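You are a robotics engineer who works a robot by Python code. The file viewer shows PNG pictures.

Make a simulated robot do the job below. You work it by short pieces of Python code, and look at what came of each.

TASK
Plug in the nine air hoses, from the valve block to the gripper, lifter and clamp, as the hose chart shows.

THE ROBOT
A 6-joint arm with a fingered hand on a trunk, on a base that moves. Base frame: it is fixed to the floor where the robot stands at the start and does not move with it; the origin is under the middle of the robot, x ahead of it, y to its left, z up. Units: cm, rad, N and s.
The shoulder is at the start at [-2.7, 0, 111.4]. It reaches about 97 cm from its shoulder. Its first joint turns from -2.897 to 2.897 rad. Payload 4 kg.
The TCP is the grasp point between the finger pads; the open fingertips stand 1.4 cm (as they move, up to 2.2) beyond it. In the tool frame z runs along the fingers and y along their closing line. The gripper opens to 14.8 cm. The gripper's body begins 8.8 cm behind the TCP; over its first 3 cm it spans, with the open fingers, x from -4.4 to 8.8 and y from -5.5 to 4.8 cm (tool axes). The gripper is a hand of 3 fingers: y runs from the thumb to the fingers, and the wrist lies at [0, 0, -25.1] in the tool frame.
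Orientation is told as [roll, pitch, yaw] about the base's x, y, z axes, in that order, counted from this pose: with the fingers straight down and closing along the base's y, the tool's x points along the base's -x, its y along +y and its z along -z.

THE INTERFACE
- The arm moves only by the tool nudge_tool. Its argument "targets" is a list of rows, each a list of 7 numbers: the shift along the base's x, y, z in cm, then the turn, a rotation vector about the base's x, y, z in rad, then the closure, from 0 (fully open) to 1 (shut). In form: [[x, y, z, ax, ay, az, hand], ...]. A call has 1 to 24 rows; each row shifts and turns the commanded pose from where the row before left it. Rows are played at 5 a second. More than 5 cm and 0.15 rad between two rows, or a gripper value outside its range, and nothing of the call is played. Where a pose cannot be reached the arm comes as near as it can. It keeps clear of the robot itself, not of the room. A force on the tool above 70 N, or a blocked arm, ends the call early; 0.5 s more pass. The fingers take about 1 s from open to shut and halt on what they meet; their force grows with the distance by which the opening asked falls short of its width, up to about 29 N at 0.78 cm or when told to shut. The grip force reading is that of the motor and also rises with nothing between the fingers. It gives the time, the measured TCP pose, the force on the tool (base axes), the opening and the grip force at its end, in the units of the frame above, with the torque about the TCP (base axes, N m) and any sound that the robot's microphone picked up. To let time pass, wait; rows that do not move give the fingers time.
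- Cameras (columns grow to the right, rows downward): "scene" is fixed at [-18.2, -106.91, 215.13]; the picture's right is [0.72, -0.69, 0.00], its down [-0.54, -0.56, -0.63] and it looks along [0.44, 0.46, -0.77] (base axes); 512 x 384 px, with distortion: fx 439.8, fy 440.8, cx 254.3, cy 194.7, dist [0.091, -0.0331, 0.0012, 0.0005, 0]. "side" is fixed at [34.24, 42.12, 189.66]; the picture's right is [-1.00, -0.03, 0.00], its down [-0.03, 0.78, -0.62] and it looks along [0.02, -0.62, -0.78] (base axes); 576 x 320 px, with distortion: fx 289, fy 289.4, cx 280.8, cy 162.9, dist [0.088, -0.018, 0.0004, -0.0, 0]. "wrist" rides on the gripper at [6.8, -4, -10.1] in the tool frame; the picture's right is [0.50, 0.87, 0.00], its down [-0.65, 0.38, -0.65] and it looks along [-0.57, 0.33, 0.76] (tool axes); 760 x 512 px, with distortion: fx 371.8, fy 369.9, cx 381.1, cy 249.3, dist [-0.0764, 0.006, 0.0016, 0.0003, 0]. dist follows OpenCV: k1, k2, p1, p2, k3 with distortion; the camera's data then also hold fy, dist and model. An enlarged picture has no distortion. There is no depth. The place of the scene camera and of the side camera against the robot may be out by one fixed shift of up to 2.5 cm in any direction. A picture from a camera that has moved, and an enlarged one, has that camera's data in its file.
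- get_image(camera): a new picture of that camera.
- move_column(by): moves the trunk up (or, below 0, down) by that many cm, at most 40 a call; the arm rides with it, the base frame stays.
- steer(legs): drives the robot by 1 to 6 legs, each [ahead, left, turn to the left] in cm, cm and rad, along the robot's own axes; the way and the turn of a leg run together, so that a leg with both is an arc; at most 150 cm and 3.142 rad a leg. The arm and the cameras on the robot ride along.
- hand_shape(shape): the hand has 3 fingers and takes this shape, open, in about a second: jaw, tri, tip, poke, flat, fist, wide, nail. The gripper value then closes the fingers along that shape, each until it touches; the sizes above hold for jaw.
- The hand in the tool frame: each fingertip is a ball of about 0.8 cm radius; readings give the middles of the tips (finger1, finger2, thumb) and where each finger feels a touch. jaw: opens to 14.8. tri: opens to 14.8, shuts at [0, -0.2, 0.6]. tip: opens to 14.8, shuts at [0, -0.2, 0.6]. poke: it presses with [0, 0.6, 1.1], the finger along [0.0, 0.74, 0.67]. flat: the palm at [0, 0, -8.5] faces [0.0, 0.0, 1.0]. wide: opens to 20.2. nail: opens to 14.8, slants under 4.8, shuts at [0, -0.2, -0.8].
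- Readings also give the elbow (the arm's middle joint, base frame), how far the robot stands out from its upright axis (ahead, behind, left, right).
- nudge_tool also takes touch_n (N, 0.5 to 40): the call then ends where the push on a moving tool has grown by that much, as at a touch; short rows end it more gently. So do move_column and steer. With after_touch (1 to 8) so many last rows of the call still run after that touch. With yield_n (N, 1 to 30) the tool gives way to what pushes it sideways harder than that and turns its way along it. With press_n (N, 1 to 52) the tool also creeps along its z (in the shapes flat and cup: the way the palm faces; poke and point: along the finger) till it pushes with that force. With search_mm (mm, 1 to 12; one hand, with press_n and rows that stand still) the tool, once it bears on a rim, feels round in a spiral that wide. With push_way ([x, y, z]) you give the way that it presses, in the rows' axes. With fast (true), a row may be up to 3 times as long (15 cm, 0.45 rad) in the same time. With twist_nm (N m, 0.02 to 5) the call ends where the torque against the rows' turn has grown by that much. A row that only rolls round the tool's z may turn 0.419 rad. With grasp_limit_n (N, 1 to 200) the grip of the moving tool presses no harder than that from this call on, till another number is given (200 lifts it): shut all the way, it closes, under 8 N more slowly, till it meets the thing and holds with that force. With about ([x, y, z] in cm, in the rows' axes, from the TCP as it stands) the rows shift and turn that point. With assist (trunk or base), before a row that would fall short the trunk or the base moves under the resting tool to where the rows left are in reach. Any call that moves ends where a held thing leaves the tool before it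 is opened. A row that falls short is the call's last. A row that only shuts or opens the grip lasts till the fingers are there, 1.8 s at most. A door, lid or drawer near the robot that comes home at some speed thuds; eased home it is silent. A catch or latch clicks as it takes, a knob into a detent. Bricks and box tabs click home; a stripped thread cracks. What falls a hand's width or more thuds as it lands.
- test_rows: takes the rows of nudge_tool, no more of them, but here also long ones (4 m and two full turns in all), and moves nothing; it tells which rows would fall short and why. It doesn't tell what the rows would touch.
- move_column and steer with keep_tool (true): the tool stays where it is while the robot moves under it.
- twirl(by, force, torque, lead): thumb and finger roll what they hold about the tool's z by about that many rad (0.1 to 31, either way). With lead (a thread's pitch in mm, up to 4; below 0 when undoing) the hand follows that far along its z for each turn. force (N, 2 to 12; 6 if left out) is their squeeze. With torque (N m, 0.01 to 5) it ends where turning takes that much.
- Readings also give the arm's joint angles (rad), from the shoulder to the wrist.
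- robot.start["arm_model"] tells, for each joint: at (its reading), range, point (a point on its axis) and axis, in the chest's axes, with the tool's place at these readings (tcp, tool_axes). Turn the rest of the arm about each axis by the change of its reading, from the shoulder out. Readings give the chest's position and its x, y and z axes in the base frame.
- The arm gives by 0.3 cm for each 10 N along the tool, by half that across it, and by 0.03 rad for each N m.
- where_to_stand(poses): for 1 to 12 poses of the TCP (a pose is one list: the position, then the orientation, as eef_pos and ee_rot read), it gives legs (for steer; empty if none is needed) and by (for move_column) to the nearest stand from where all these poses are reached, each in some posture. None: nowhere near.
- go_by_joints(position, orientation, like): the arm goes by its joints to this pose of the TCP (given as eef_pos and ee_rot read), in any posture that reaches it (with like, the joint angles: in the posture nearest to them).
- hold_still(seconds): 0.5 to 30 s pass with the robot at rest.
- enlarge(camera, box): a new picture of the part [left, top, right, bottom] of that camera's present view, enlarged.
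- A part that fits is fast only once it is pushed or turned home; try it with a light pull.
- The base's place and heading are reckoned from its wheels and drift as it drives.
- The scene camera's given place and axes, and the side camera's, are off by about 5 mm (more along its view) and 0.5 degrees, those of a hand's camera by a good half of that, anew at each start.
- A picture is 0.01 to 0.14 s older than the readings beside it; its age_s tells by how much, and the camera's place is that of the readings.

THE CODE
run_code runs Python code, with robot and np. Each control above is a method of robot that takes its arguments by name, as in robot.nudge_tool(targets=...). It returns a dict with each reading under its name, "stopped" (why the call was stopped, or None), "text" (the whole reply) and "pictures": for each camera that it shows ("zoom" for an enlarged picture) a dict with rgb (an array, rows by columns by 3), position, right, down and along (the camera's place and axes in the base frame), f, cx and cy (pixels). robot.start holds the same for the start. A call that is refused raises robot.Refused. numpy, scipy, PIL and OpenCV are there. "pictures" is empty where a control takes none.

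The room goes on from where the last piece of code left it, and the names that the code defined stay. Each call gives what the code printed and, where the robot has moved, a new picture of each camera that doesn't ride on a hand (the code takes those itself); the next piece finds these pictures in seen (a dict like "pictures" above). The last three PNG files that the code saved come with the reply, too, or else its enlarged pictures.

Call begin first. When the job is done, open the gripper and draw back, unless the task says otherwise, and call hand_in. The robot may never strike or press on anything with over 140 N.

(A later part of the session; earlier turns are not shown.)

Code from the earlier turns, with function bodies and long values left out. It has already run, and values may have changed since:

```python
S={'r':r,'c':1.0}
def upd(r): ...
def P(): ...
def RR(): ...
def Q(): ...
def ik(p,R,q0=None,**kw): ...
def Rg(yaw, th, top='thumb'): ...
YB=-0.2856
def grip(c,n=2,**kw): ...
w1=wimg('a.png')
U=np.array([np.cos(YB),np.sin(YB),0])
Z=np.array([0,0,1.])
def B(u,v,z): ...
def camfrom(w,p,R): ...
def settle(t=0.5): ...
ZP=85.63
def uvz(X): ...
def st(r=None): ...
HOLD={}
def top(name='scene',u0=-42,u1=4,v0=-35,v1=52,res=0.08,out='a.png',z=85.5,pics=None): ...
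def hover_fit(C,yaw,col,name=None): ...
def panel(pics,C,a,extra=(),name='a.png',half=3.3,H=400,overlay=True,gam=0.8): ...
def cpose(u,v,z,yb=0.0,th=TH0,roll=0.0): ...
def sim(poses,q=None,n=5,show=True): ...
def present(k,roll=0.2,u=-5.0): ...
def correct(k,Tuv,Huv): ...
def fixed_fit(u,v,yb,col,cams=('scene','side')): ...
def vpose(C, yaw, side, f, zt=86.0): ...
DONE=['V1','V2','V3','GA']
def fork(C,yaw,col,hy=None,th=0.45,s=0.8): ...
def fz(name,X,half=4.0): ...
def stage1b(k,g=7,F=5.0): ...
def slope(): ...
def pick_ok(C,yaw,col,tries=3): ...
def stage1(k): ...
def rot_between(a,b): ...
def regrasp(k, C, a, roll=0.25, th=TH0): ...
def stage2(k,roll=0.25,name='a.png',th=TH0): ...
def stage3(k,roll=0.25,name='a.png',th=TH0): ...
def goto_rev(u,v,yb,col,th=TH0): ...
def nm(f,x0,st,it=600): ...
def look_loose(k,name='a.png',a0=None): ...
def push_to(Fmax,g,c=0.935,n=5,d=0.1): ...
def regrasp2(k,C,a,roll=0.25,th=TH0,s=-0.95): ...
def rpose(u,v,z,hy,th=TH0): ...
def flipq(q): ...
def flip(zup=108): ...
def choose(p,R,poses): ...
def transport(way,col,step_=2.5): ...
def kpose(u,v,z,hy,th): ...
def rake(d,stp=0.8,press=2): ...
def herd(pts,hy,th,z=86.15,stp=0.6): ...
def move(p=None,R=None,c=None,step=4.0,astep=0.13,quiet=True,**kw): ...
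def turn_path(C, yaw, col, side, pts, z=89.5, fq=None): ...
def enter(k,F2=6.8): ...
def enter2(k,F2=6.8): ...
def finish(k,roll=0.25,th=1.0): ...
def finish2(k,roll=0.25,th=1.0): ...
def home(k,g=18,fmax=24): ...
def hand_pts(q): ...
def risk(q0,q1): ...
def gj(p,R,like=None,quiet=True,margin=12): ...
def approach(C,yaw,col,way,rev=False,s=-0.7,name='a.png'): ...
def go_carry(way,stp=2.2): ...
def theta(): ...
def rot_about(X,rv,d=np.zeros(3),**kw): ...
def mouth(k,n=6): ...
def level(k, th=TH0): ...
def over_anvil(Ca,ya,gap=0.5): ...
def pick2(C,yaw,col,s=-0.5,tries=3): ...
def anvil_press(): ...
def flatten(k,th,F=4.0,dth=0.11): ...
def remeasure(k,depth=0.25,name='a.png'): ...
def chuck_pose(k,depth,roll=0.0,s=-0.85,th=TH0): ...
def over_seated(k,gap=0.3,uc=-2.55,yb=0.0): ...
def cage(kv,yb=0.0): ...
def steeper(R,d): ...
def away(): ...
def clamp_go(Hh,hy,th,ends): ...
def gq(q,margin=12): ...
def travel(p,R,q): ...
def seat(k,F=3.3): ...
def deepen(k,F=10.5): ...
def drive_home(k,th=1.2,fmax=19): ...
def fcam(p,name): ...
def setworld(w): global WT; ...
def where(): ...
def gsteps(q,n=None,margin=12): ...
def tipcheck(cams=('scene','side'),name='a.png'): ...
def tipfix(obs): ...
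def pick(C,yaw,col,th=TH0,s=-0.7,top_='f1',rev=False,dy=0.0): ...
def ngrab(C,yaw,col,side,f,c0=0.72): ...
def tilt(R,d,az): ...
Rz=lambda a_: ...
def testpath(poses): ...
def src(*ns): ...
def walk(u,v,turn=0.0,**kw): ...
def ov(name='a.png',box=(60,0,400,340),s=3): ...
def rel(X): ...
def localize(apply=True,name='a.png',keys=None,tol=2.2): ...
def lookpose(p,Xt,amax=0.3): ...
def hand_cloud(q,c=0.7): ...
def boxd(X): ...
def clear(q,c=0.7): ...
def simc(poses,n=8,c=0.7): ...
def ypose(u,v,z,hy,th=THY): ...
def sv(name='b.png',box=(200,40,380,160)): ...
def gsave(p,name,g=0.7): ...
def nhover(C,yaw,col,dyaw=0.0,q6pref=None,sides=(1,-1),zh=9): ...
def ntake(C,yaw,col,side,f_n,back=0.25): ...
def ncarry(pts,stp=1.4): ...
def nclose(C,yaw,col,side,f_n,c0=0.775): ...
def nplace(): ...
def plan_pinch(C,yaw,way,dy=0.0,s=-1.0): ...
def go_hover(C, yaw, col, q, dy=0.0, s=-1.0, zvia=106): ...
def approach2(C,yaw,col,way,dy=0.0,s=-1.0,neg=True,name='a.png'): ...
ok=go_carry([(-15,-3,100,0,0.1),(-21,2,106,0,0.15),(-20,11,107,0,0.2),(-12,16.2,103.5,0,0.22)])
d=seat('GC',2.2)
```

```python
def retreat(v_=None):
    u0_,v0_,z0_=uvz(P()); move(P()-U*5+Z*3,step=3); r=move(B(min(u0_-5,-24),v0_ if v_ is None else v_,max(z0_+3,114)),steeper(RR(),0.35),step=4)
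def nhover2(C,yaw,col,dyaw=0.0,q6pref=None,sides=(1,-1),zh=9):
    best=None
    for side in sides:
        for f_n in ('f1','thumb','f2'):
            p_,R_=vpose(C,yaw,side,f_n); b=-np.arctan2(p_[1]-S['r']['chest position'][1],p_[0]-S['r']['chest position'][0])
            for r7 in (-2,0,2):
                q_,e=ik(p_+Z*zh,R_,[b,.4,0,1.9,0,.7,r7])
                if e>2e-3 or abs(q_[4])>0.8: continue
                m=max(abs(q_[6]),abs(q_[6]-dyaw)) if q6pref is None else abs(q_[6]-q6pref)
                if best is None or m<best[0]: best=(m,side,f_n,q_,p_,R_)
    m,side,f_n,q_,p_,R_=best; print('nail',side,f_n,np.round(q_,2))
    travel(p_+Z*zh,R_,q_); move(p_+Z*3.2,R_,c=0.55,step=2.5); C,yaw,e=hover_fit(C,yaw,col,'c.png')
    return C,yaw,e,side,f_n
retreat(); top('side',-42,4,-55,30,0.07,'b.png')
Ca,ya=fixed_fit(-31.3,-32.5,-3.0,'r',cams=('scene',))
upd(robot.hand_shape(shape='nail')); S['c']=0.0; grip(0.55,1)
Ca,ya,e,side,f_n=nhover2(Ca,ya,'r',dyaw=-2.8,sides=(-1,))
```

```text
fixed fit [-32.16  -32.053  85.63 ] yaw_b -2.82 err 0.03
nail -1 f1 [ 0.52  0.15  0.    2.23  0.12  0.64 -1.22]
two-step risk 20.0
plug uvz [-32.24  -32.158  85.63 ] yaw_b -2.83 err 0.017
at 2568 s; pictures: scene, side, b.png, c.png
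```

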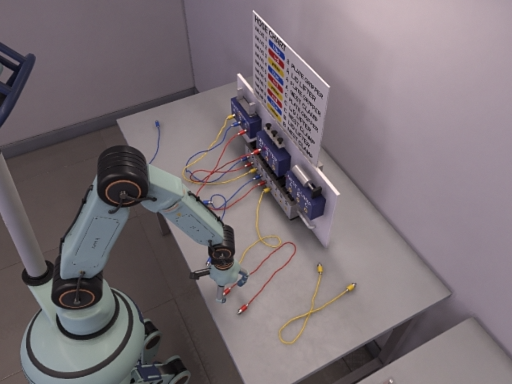

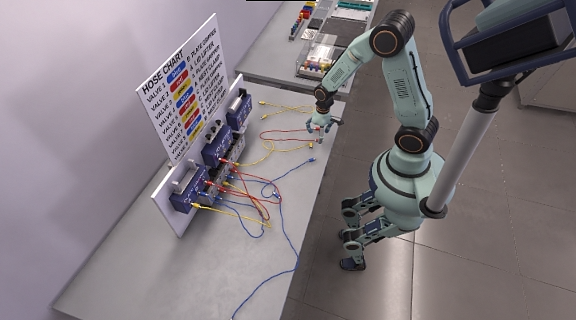

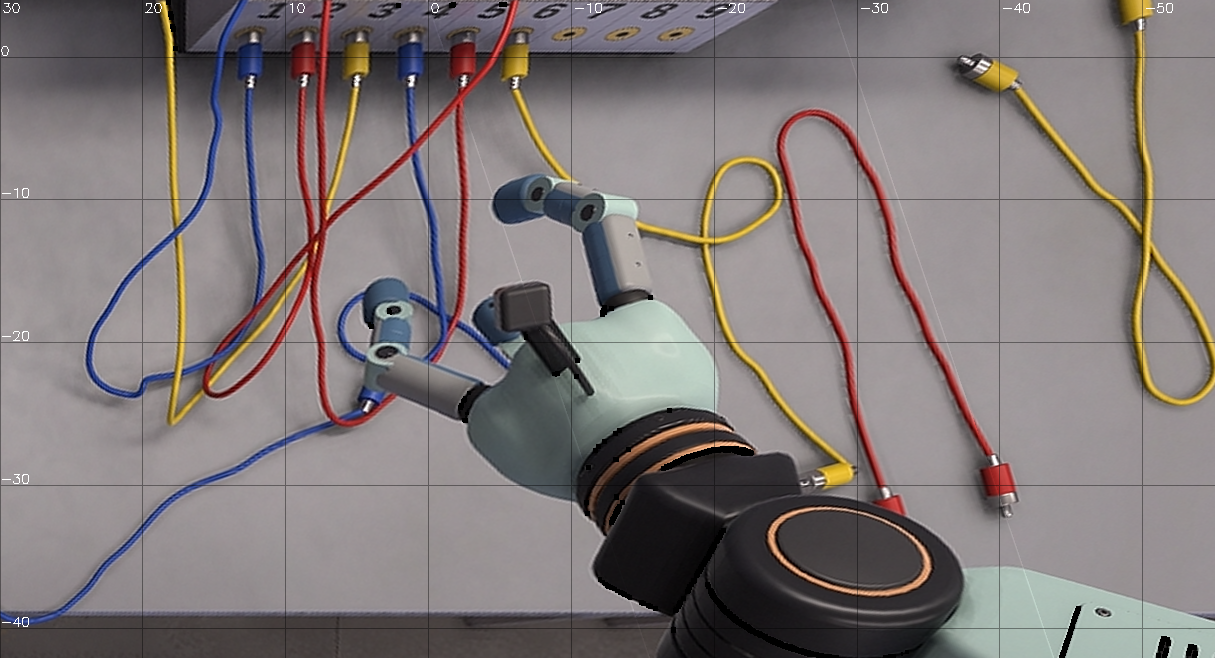

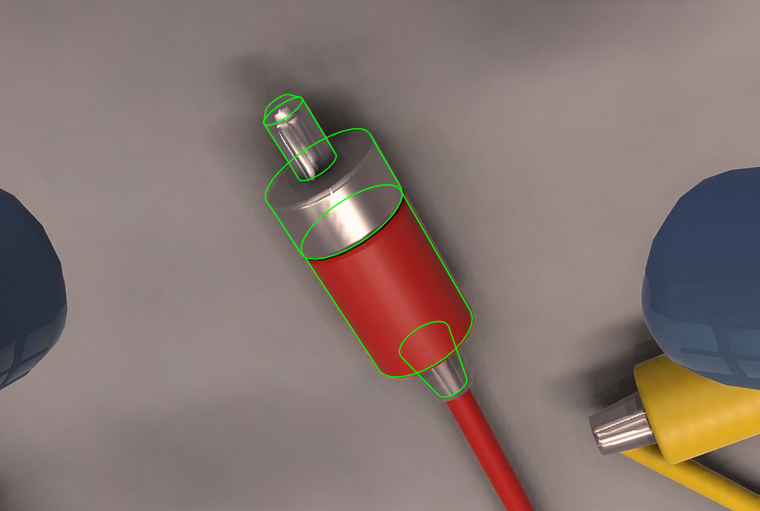

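```python
ok=ntake(Ca,ya,'r',side,f_n); HOLD['Rv']=RR().copy(); print(ok); grip(1.0,2,grasp_limit_n=6); st()
if ok:
    ok=ncarry([(-31,-31,92,-0.3),(-28,-24,93,-1.2),(-23,-17,92,-2.1),(-18,-13,88.5,-2.65)]); settle(); sv('b.png',(215,110,345,200))
```

```text
touch [85.815 85.935 85.8  ] [[2.07, 1.11, -0.05], None, None]
pos=[20.15, -54.76, 85.07] F=[0.33, 0.07, 3.09] w=2.01 gf=4.5 tips=[[1.64, 0.85, -0.82], [-1.5, 0.84, -0.79], [0.03, -1.94, -0.73]] touch=[[1.14, 0.77, -0.28], [-0.96, 0.83, -0.41], [0.41, -1.78, -0.48]]
[85.883 85.866 85.8  ]
pos=[20.15, -54.78, 86.94] F=[-0.12, -0.03, -0.18] w=1.99 gf=3.9 tips=[[1.5, 0.81, -0.87], [-1.42, 0.67, -0.92], [0.03, -1.78, -1.0]] touch=[[0.97, 0.54, -0.89], [-0.81, 0.65, -0.86], [0.43, -1.51, -0.9]]
True
pos=[20.15, -54.78, 86.93] F=[0.07, 0.37, -0.36] w=1.98 gf=4.1 tips=[[1.5, 0.81, -0.87], [-1.42, 0.67, -0.92], [0.03, -1.78, -1.0]] touch=[[0.98, 0.49, -0.87], [-0.74, 0.65, -0.94], [0.51, -1.42, -0.83]]
[ 0.47  0.25  0.    2.23  0.12  0.54 -0.87] err 0.000 dq 0.08 clear [25.6 25.9]
[0.28 0.25 0.   2.16 0.06 0.6  0.27] err 0.000 dq 0.23 clear [22.8 23.2]
[0.11 0.36 0.   1.99 0.03 0.65 1.37] err 0.000 dq 0.22 clear [15.7 18.2]
[0.04 0.53 0.   1.79 0.01 0.68 2.  ] err 0.000 dq 0.13 clear [ 8.3 12.7]
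[0.2 0.7 0. ] 3.5 1.99 | [-0.  -0.2 -0.5] 4.7 1.99 | [ 0.5 -0.8 -0.1] 3.9 1.94 | [ 0.2 -0.1 -0.7] 3.7 2.0 |
at 2584 s; pictures: scene, side, a.png, b.png
```

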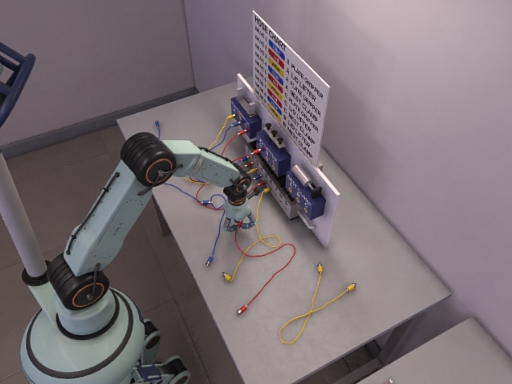

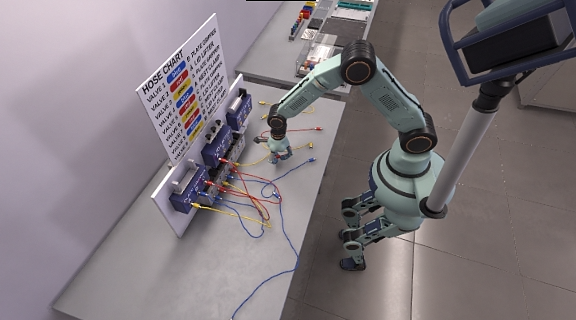

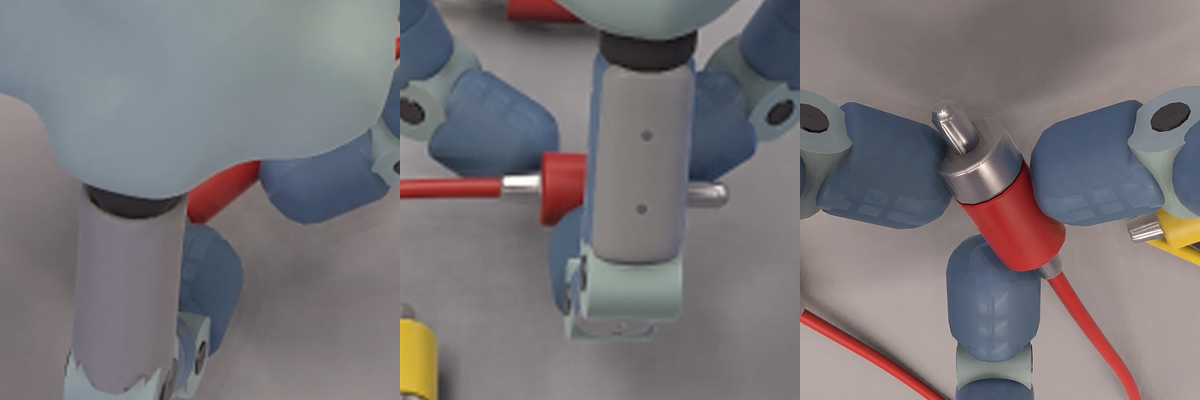

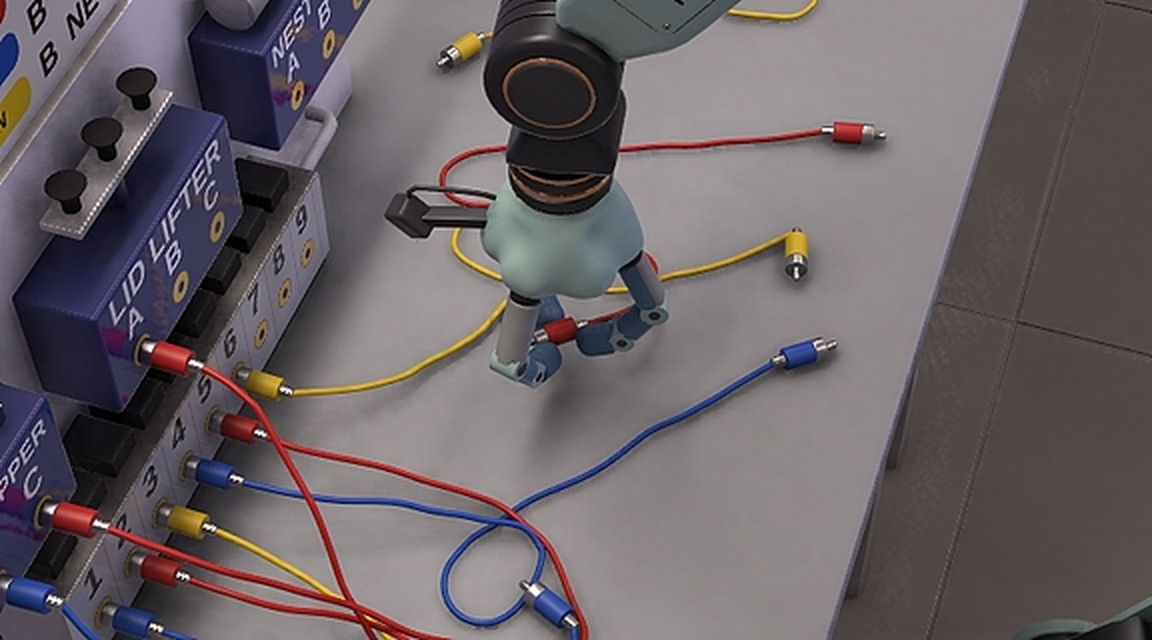

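```python
Cn,yn=nplace(); move(P()+Z*8-U*3,step=3); settle()
upd(robot.hand_shape(shape='tip')); S['c']=0.0; grip(0.6,1)
move(B(-26,-30,110),step=4); settle(); top('side',-34,4,-35,10,0.05,'b.png')
Cn,yn=fixed_fit(*uvz(Cn)[:2],yn-YB,'r',cams=('side',))
```

```text
down -0.19999999999998863
fixed fit [-13.787 -14.618  85.63 ] yaw_b -0.53 err 0.00
at 2600 s; pictures: scene, side, b.png
```

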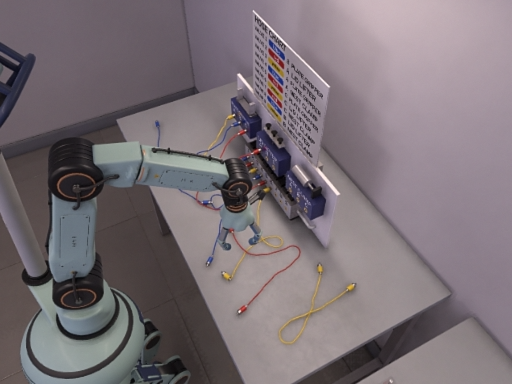

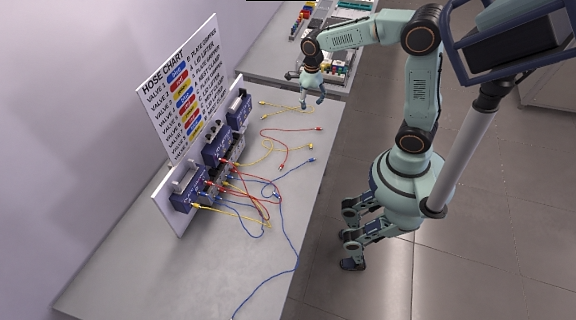

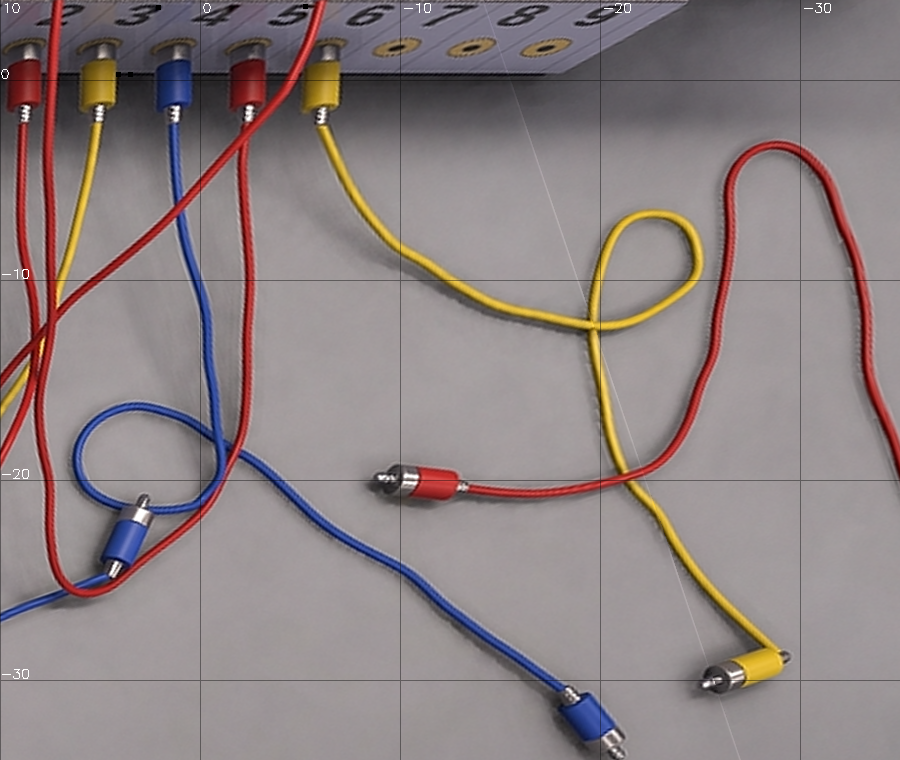

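```python
Cn,yn=fixed_fit(-20,-11,1.47,'r',cams=('side',))
wayN=[(-16,-8,90,1.0,0),(-10,-5.5,92,0.5,0),(-4,-3.6,92,0.15,0),(-6,-7.2,90,0,0.2),(-2,-7.2,89.1,0,0.22)]
Cn,yn=approach2(Cn,yn,'r',wayN)
sim([cpose(*a_[:4],roll=a_[4]) for a_ in wayN])
```

```text
fixed fit [-20.176 -10.819  85.63 ] yaw_b 1.47 err 0.04
[ 0.429  0.75   0.     1.912  1.289  1.084 -1.704] [ 0.065  0.647  0.     1.923  2.862  0.523 -1.569] err 0.199 sc 1.02 min|q5| 0.43
[ 0.429  0.75   0.     1.911 -1.853 -1.084  1.438] [-0.031  0.658  0.     1.947  0.175 -0.588  1.228] err 0.000 sc 0.66 min|q5| 0.54
two-step risk 15.8
plug uvz [-20.249 -10.692  85.63 ] yaw_b 1.45 err 0.041
[ 0.501  0.654  0.     1.92  -1.955 -1.147  1.527]
[ 0.313  0.566  0.     2.148 -1.287 -0.889  1.407] 0.000
[ 0.06   0.498  0.     2.181 -0.444 -0.666  1.222] 0.000
[-0.12   0.575  0.     1.98   0.352 -0.536  0.846] 0.000
[-0.062  0.588  0.     2.084  0.224 -0.655  1.193] 0.000
[-0.031  0.658  0.     1.947  0.175 -0.588  1.228] 0.000
at 2614 s; pictures: scene, side, a.png
```

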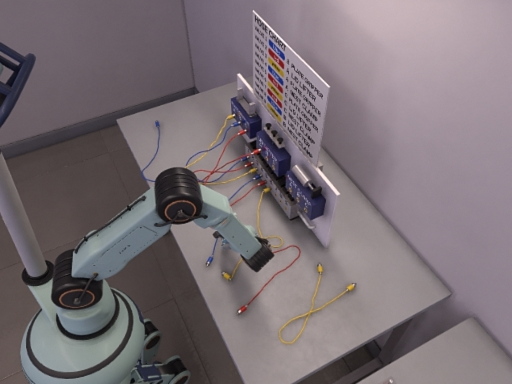

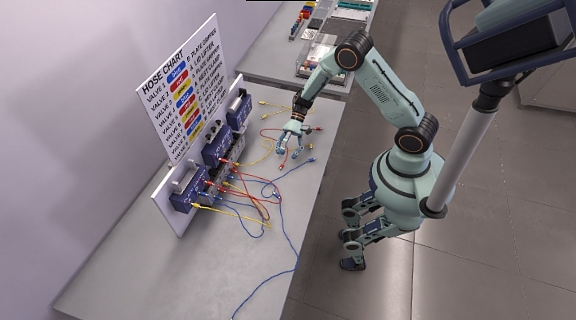

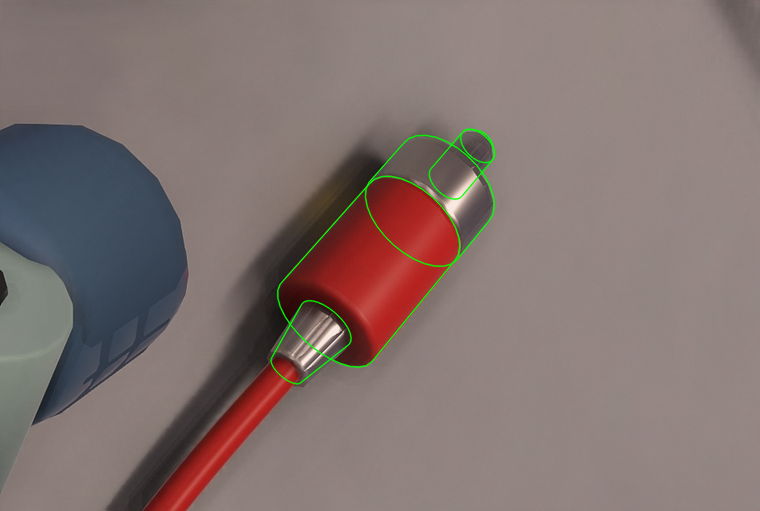

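```python
ok=pick2(Cn,yn,'r',s=-1.0); print(ok)
if ok: ok=go_carry([(-16,-8,89.5,1.05,0),(-10.5,-5.5,92,0.55,0),(-6,-4.2,92.5,0.2,0)],stp=1.5)
if ok:
    ok=cage('V6',0.15); print(ok)
```

```text
plug uvz [-20.14  -10.595  85.63 ] yaw_b 1.45 err 0.048
touch at tips z [88.555 85.939 85.979] [None, [-2.6, 1.03, 1.08], [-0.47, -2.28, 1.45]]
pos=[37.03, -38.16, 86.86] F=[-1.23, -0.74, 4.81] w=1.84 gf=4.9 tips=[[0.9, 0.53, 0.25], [-1.3, 0.86, 0.56], [0.02, -1.46, 0.52]] touch=[None, [-1.13, 0.27, 0.44], [-0.38, -1.25, 0.93]]
[87.57  85.962 85.984]
pos=[37.28, -38.0, 88.54] F=[0.02, -0.13, -0.3] w=1.66 gf=2.4 tips=[[1.1, 0.59, 0.43], [-1.3, 0.66, 0.48], [0.02, -1.7, 0.54]] touch=[None, [-1.1, 0.17, 0.6], [-0.42, -1.24, 0.67]]
slope 16
True
[0.2 0.9 0.2] 3.1 7 | [ 0.6 -0.4  0. ] 3.2 11 | [ 0.4 -0.2 -0.6] 2.7 15 | 
hand [-0.251 -0.309  1.332] [0.558 0.263 0.787] yaw_b 0.198 pitch 0.053 err [0.047, 0.03, 0.061] tip-port None
off [ 0.46 -0.08 -0.16] dyaw -0.05 slope 18
 d [-0.178  0.044 -1.18 ] F [-1.2 -0.7  3.3] gf 3.1 w 1.69 TTT  
[90.129 89.98 ] 5
 d [-0.12  -0.127 -1.22 ] F [-2.7  0.4  5.1] gf 2.0 w 1.6 TTT  
   side tips z [90.07 89.93] slope 8
 d [-0.039 -0.011 -1.47 ] F [-1.1  0.6  5.2] gf 1.4 w 1.65 TTT  
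   side tips z [89.86 89.68] slope 3
 d [-0.025  0.014 -1.52 ] F [-2.2  0.   6.9] gf 1.4 w 1.65 TTT  
   side tips z [89.81 89.63] slope -3
 d [-0.114  0.072 -1.47 ] F [-2.5 -0.   8. ] gf 1.8 w 1.7 TTT  
   side tips z [89.78 89.68] slope -19
 d [ 0.038 -0.062 -1.34 ] F [-0.2  0.1  3.1] gf 8.0 w 1.7 TTT  
-14
pos=[51.13, -33.77, 94.71] F=[-0.19, -0.31, -0.92] w=1.75 gf=5.5 tips=[[1.06, 0.59, 0.49], [-1.19, 0.74, 0.45], [-0.07, -1.59, 0.57]] touch=[[0.76, 0.31, 0.82], [-0.88, 0.33, 0.39], [-0.07, -1.01, 0.58]]
-17
hand [ 0.124 -0.037  1.017] [0.553 0.218 0.804] yaw_b 0.192 pitch 0.014 err [0.083, 0.036, 0.084] tip-port None
True
at 2647 s; pictures: scene, side, a.png, b.png, c.png
```

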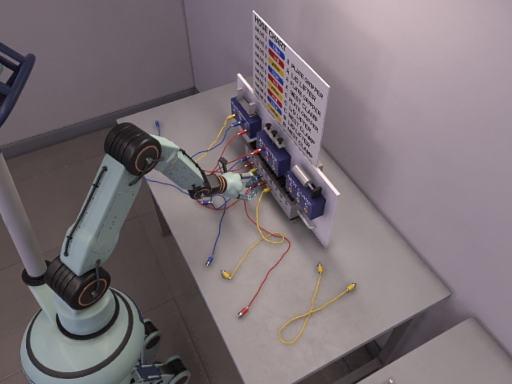

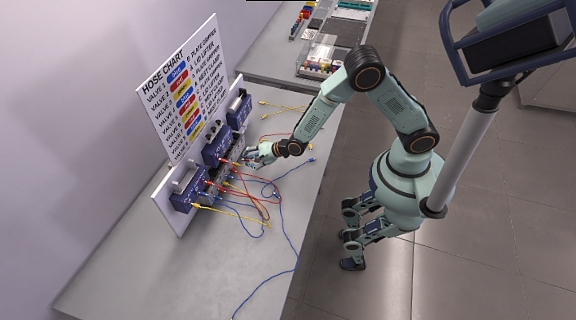

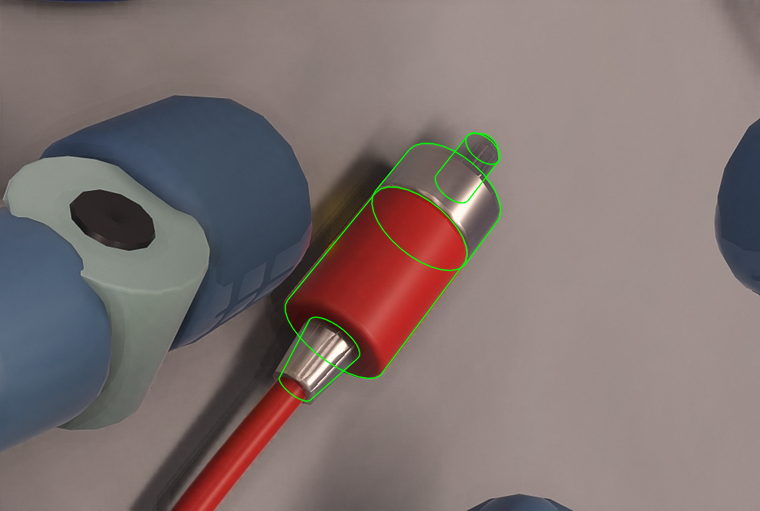

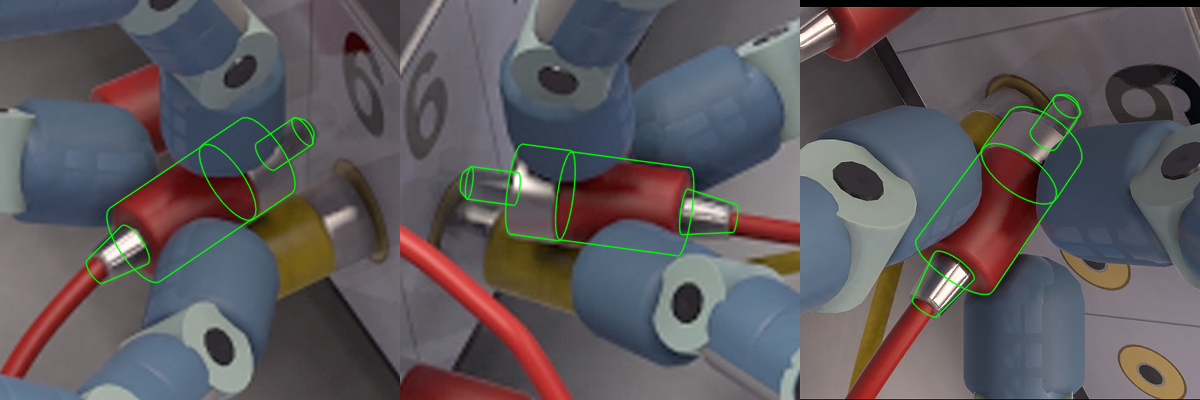

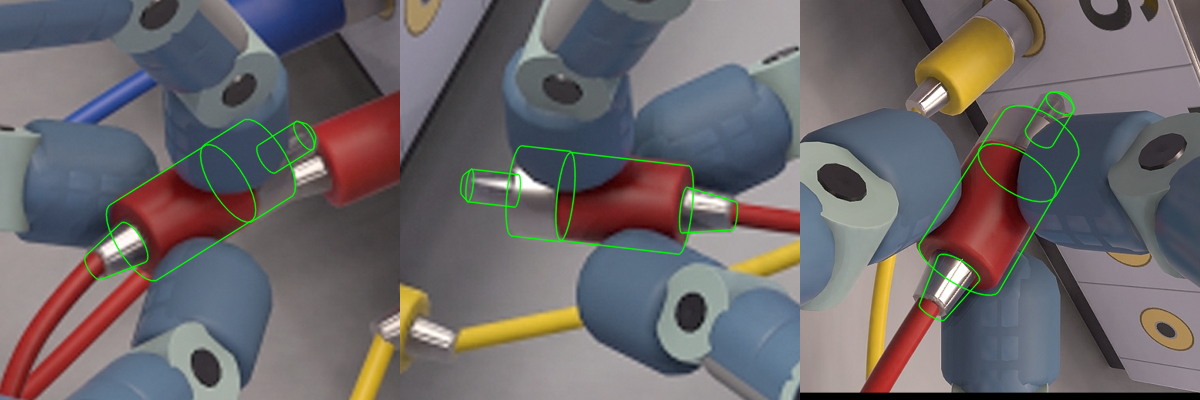

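```python
ok=go_carry([(-7,-7.2,92.5,0,0.15)],stp=1.2)
if ok: present('V7',roll=0.22,u=-5.5)
```

```text
[0.  0.  0.4] 6.0 -4 | 
hand [ 0.137 -0.151  1.011] [0.533 0.21  0.819] yaw_b 0.081 pitch 0.016 err [0.06, 0.038, 0.065] tip-port [-3.098  0.287 -0.107]
pos=[54.2, -38.62, 89.68] F=[-0.01, -0.02, -0.04] w=1.75 gf=5.4 tips=[[1.11, 0.67, 0.5], [-1.19, 0.74, 0.45], [-0.05, -1.49, 0.4]] touch=[[0.58, 0.3, 0.83], [-0.92, 0.38, 0.28], [-0.16, -1.0, 0.56]]
[-0.066  0.661  0.     1.948  0.349 -0.588  1.148]
hand [ 0.143 -0.098  1.068] [0.535 0.232 0.812] yaw_b -0.018 pitch 0.007 err [0.065, 0.04, 0.067] tip-port [-0.359 -0.201  0.04 ]
at 2651 s; pictures: scene, side, b.png, a.png
```

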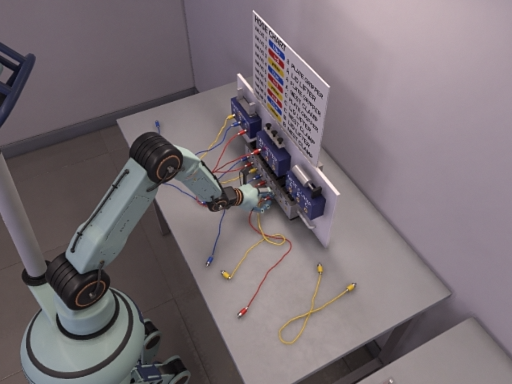

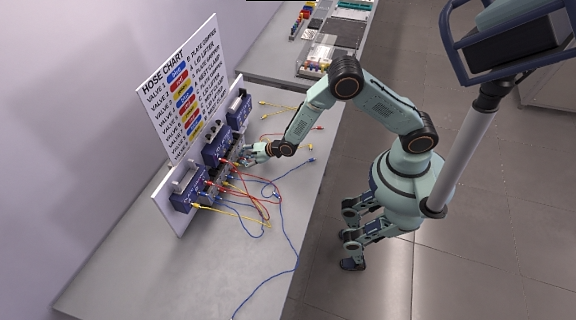

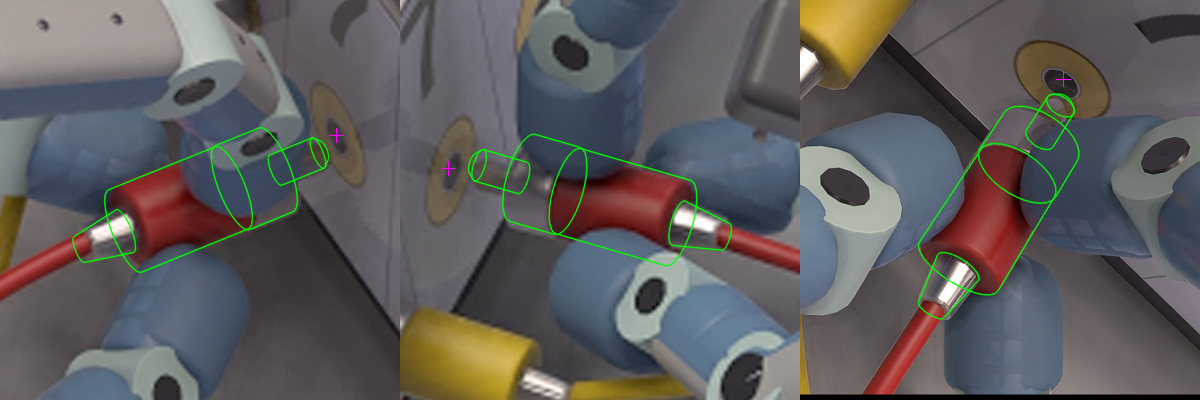

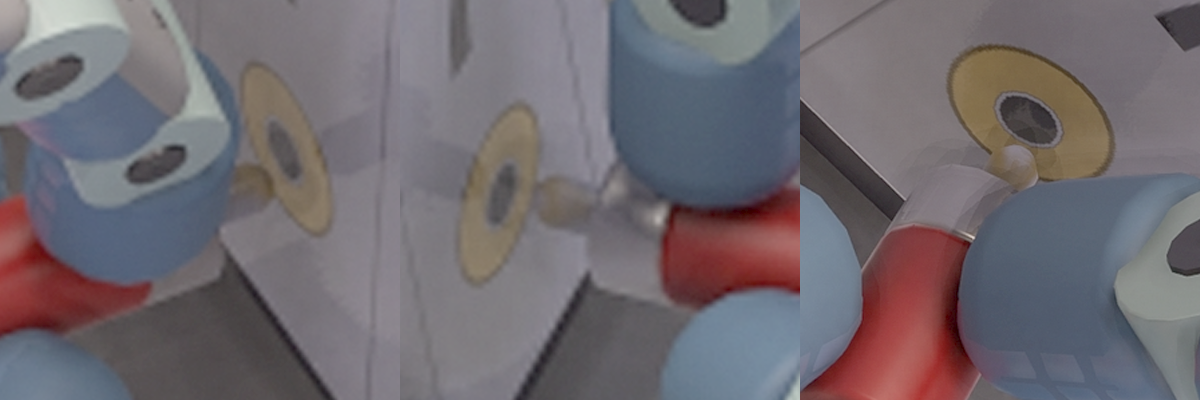

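```python
d=correct('V7',[(273,180),(535,197)],[(285,149),(501,194)]); d=seat('V7',2.2); print(d, theta())
```

```text
tip-hole [-0.252 -0.189 -0.155] [0.06, 0.06] [0.05, 0.05] hole-port [-0.021  0.011 -0.024] fit [-0.359 -0.201  0.04 ]
 d [ 0.48  -0.156 -0.13 ] F [-2.7  0.9  1.2] gf 8.0 w 1.7 TTT  
[array([-1.738, -0.289,  0.722]), array([-3.208, -0.88 , -0.34 ]), array([-2.956,  0.663,  0.045])] -22
hand [ 0.14  -0.129  1.016] [0.577 0.195 0.793] yaw_b 0.030 pitch 0.044 err [0.056, 0.034, 0.066] tip-port [ 0.118 -0.03   0.137]
[ 0.118 -0.03   0.137] 0.9614079068012491
at 2656 s; pictures: scene, side, b.png, a.png
```

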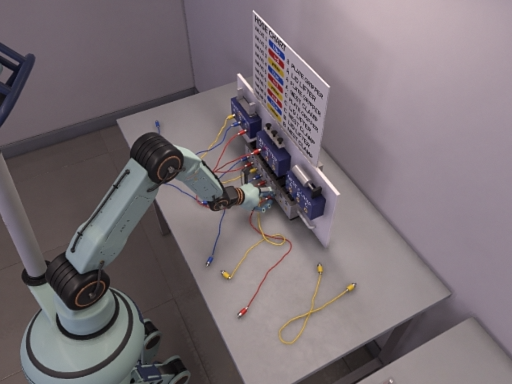

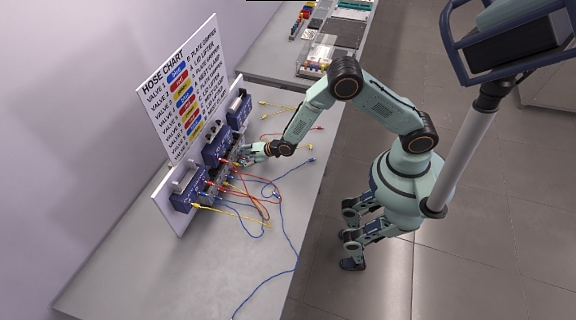

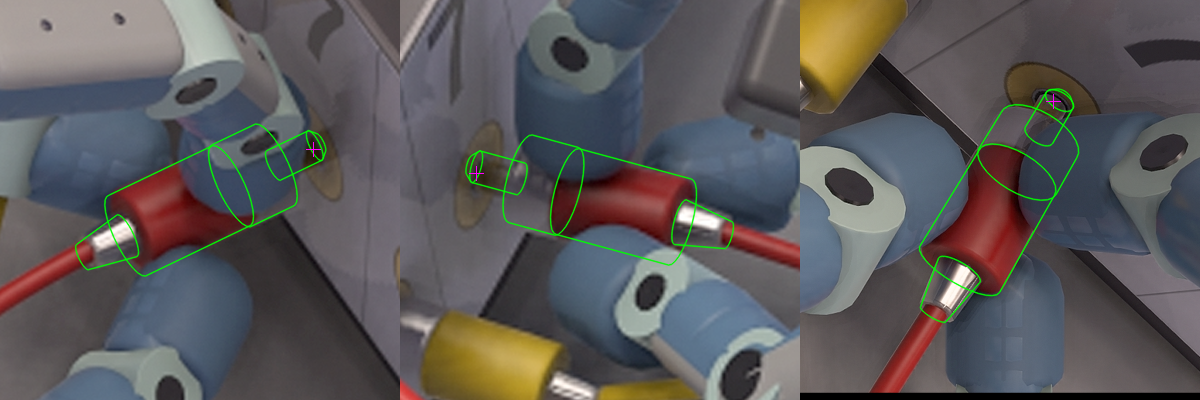

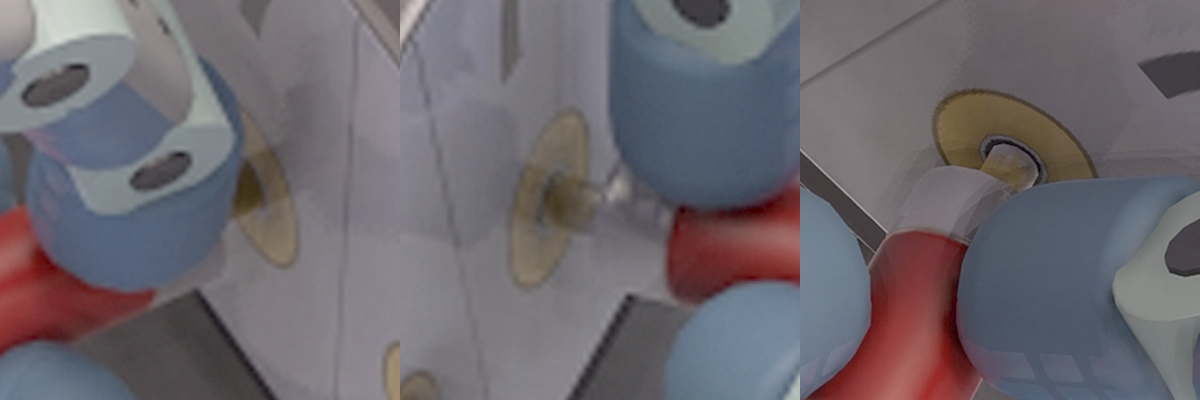

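```python
print(drive_home('V7',th=1.12,fmax=17), DONE)
```

```text
th 1.07 -15 d [ 0.503 -0.129 -0.05 ] F [-2.4 -0.  -0.5] gf 7.9 w 1.69 TTT  
th 1.12 -17 d [ 0.517 -0.104 -0.16 ] F [-3.7 -0.6 -0.3] gf 8.3 w 1.72 TTT  
 d [ 0.537 -0.099 -0.16 ] F [-3.   0.2 -0.8] gf 11.6 w 1.68 TTT  
 d [ 0.608 -0.131 -0.2  ] F [-5.   0.6 -0.5] gf 16.4 w 1.66 TTT  
 d [ 0.716  0.003 -0.24 ] F [-7.4  0.3 -0.2] gf 15.8 w 1.69 TTT  
 d [ 0.807 -0.065 -0.09 ] F [-10.4   0.5  -0.6] gf 15.7 w 1.67 TTT  
 d [ 0.8    0.037 -0.2  ] F [-11.   -0.4  -0.5] gf 15.9 w 1.68 TTT  
 d [ 1.169  0.016 -0.1  ] F [-9.  -0.  -0.8] gf 15.8 w 1.68 TTT  snap
 d [ 1.228 -0.009 -0.1  ] F [-10.1  -0.2  -0.2] gf 15.8 w 1.74 TTT  
 d [ 1.299 -0.041 -0.26 ] F [-12.5  -0.9  -1.1] gf 16.4 w 1.77 TTT  
pull test d [ 1.112  0.072 -0.2  ] F [ 4.5 -0.9 -1.1] gf 15.8 w 1.58 TTT  
 d [-0.37  -0.052  0.55 ] F [ 0.5  0.5 -0.4] gf 0.0 w 2.63   
 d [-2.541 -0.161  4.26 ] F [ 0.   0.6 -1.1] gf 0.1 w 2.88   
True ['V1', 'V2', 'V3', 'V4', 'V5', 'V6', 'LA', 'GA', 'GB', 'GC', 'V7']
at 2675 s; pictures: scene, side, c.png
```

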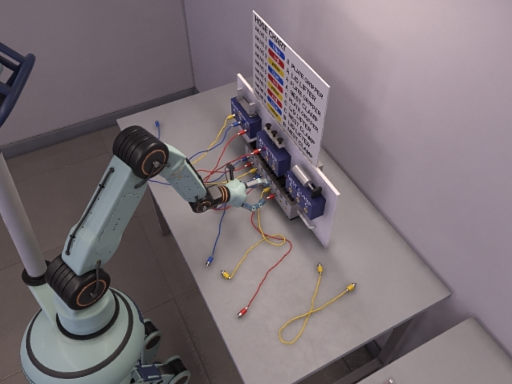

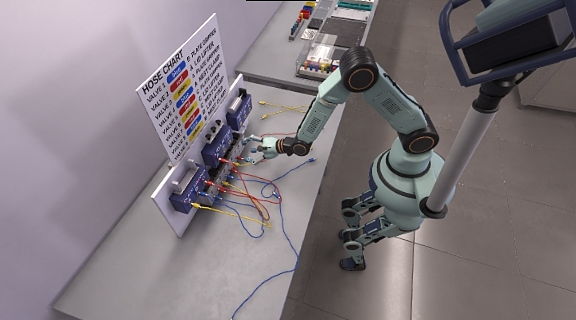

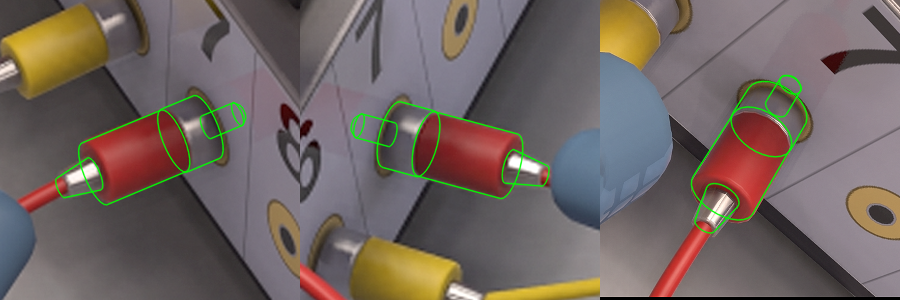

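```python
retreat(-40); settle(); top('side',-42,4,-50,60,0.09,'a.png')
C_=B(-23.5,4,ZP); panel([fz('scene',C_,7),fz('side',C_,7)],C_,U,name='b.png',half=6,H=560,overlay=False)
```

```text
at 2679 s; pictures: scene, side, a.png, b.png
```

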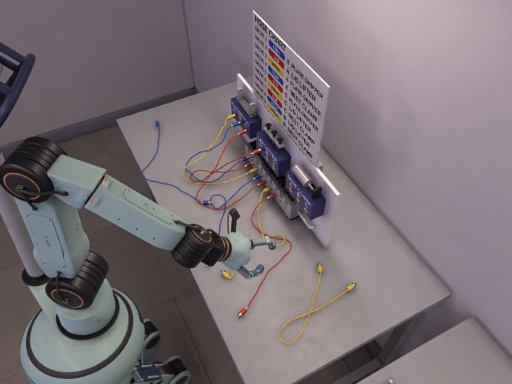

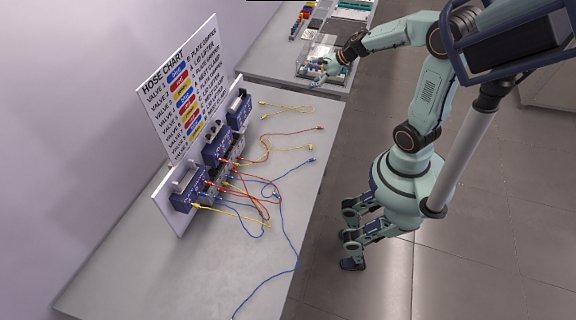

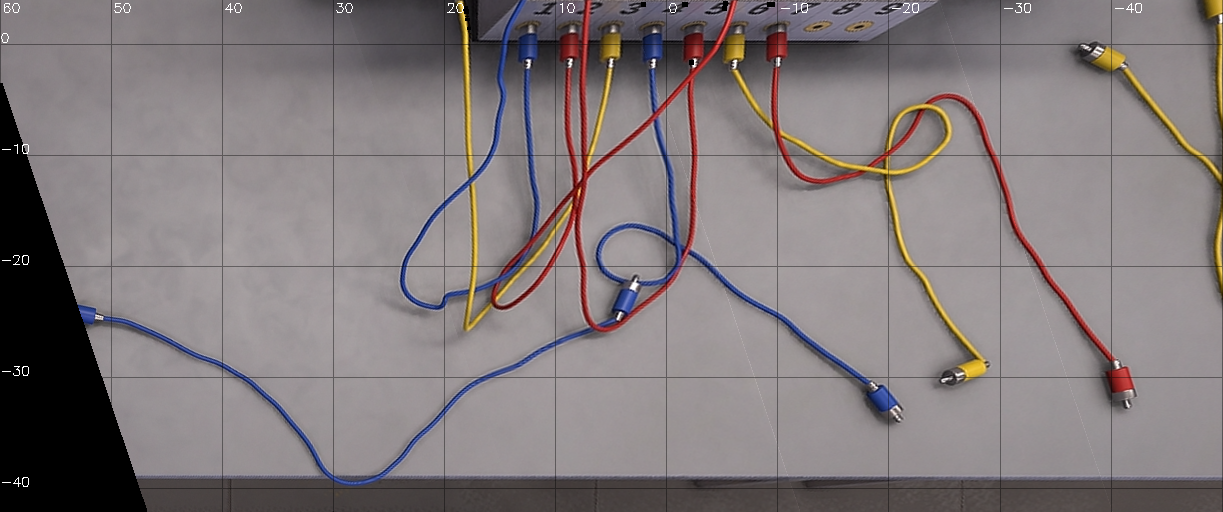

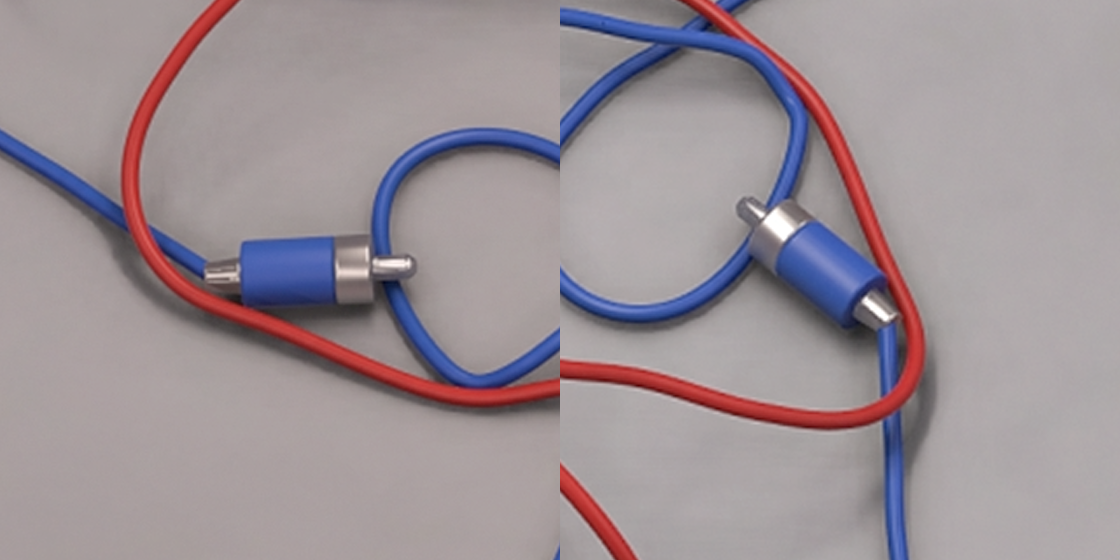

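```python
r=walk(-66,18); print(uvz(P()))
pl=B(-20,-4,112); b_=-np.arctan2(pl[1]-S['r']['chest position'][1],pl[0]-S['r']['chest position'][0])
def lookq(pl,Xt):
    b_=-np.arctan2(pl[1]-S['r']['chest position'][1],pl[0]-S['r']['chest position'][0]); best=None
    for ro in np.arange(-3.1,3.1,0.15):
        R=Rg(0,0.0,'f1')@Rz(ro); c=camfrom(w1,pl,R); dv=Xt-c['position']; dv/=np.linalg.norm(dv); ang=np.arccos(dv@c['along'])
        if best is None or ang<best[0]: best=(ang,R)
    R=best[1]; qs=[ik(pl,R,[b_,.2,0,1.7,0,1.1,r7]) for r7 in (-2,0,2)]; qs=[q for q,e in qs if e<2e-3 and abs(q[4])<0.8]
    return R,min(qs,key=lambda q:abs(q[6]))
Rl,ql=lookq(pl,B(0,-12,96)); print(ql); travel(pl,Rl,ql); grip(0.15,1); localize(name='c.png')
```

```text
None None
robot u -65.9 v 17.8 heading_b 0.248 [40.2, 28.5, 35.9, 31.4]
[-24.137   1.228 113.82 ]
[ 0.713  0.315  0.     1.452  0.098  1.267 -1.167]
['NC', 'NB', 'NA', 'LC', 'LB', 'V9', 'V8'] shift uv [0.01 0.5 ] turn 0.0018 dz 0.12 rms 0.010 cm
robot u -65.8 v 17.4 heading_b 0.246 [46.3, 28.5, 36.0, 38.4]
at 2691 s; pictures: scene, side, c.png
```

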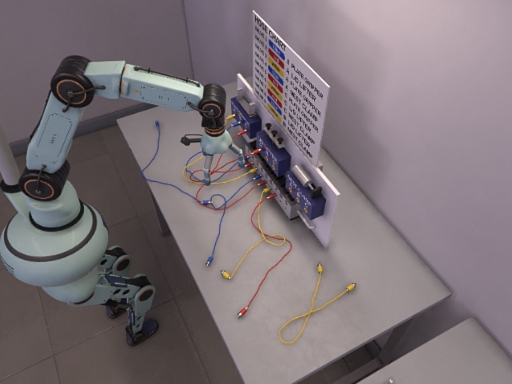

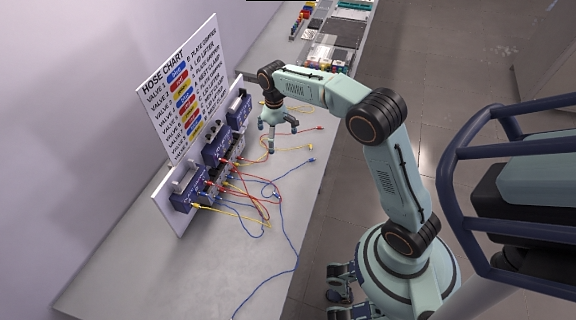

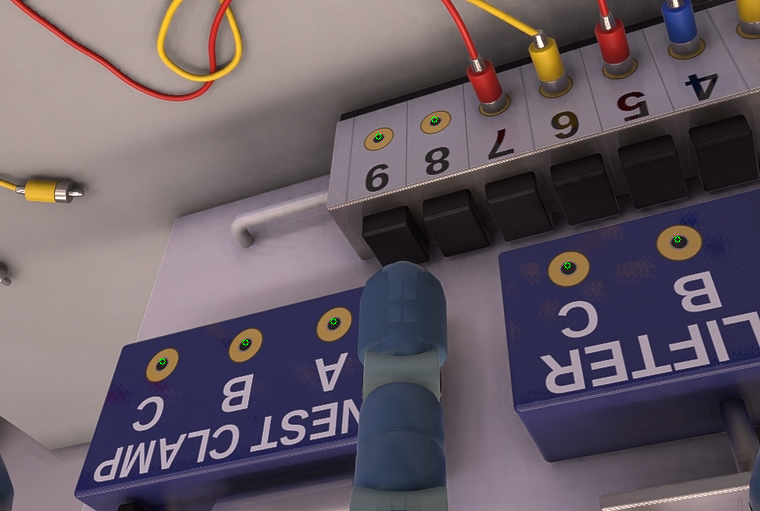

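```python
move(B(-28,20,116),step=4); upd(robot.hand_shape(shape='nail')); S['c']=0.0; grip(0.55,1)
Ca,ya=fixed_fit(-24.3,52.5,1.35,'b',cams=('scene',))
move(B(-26,45,112),step=4)
Ca,ya,e,side,f_n=nhover(Ca,ya,'b',q6pref=0.0)
if e<0.3:
    ok=ntake(Ca,ya,'b',side,f_n); HOLD['Rv']=RR().copy(); print(ok); grip(1.0,2,grasp_limit_n=6); st()
```

```text
fixed fit [-24.155  53.35   85.63 ] yaw_b 1.72 err 0.07
nail -1 f2 [-0.46  0.56  0.    1.52 -0.08  0.94 -0.45]
[-0.43  0.32  0.    1.42 -0.06  1.28 -0.25] err 0.000 dq 0.04 clear [24.4 33.7]
[-0.46  0.56  0.    1.52 -0.08  0.94 -0.45] err 0.000 dq 0.08 clear [27.3 30.1]
plug uvz [-24.252  53.076  85.63 ] yaw_b 1.37 err 0.024
touch [86.017 85.962 85.932] [None, [-1.99, 1.29, 0.01], [-0.02, -2.91, 0.03]]
pos=[50.35, 25.63, 84.93] F=[-0.34, -0.12, 3.23] w=2.15 gf=5.2 tips=[[1.76, 1.01, -0.75], [-1.72, 0.92, -0.74], [0.04, -1.72, -0.76]] touch=[[1.46, 1.01, -0.27], [-1.22, 0.72, -0.42], [-0.31, -1.47, -0.36]]
[85.678 85.678 85.685]
pos=[50.38, 25.72, 87.17] F=[-0.18, -0.17, -0.12] w=1.84 gf=5.0 tips=[[1.27, 0.7, -0.88], [-1.5, 0.8, -0.78], [0.04, -1.73, -0.9]] touch=[[0.89, 0.88, -0.89], [-1.07, 0.5, -0.82], [-0.28, -1.21, -0.91]]
True
pos=[50.38, 25.72, 87.17] F=[0.03, 0.26, -0.39] w=1.83 gf=4.5 tips=[[1.27, 0.69, -0.93], [-1.5, 0.8, -0.78], [0.04, -1.73, -0.9]] touch=[[0.97, 0.91, -0.94], [-0.97, 0.53, -0.83], [-0.27, -1.17, -0.91]]
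at 2711 s; pictures: scene, side, c.png, a.png
```

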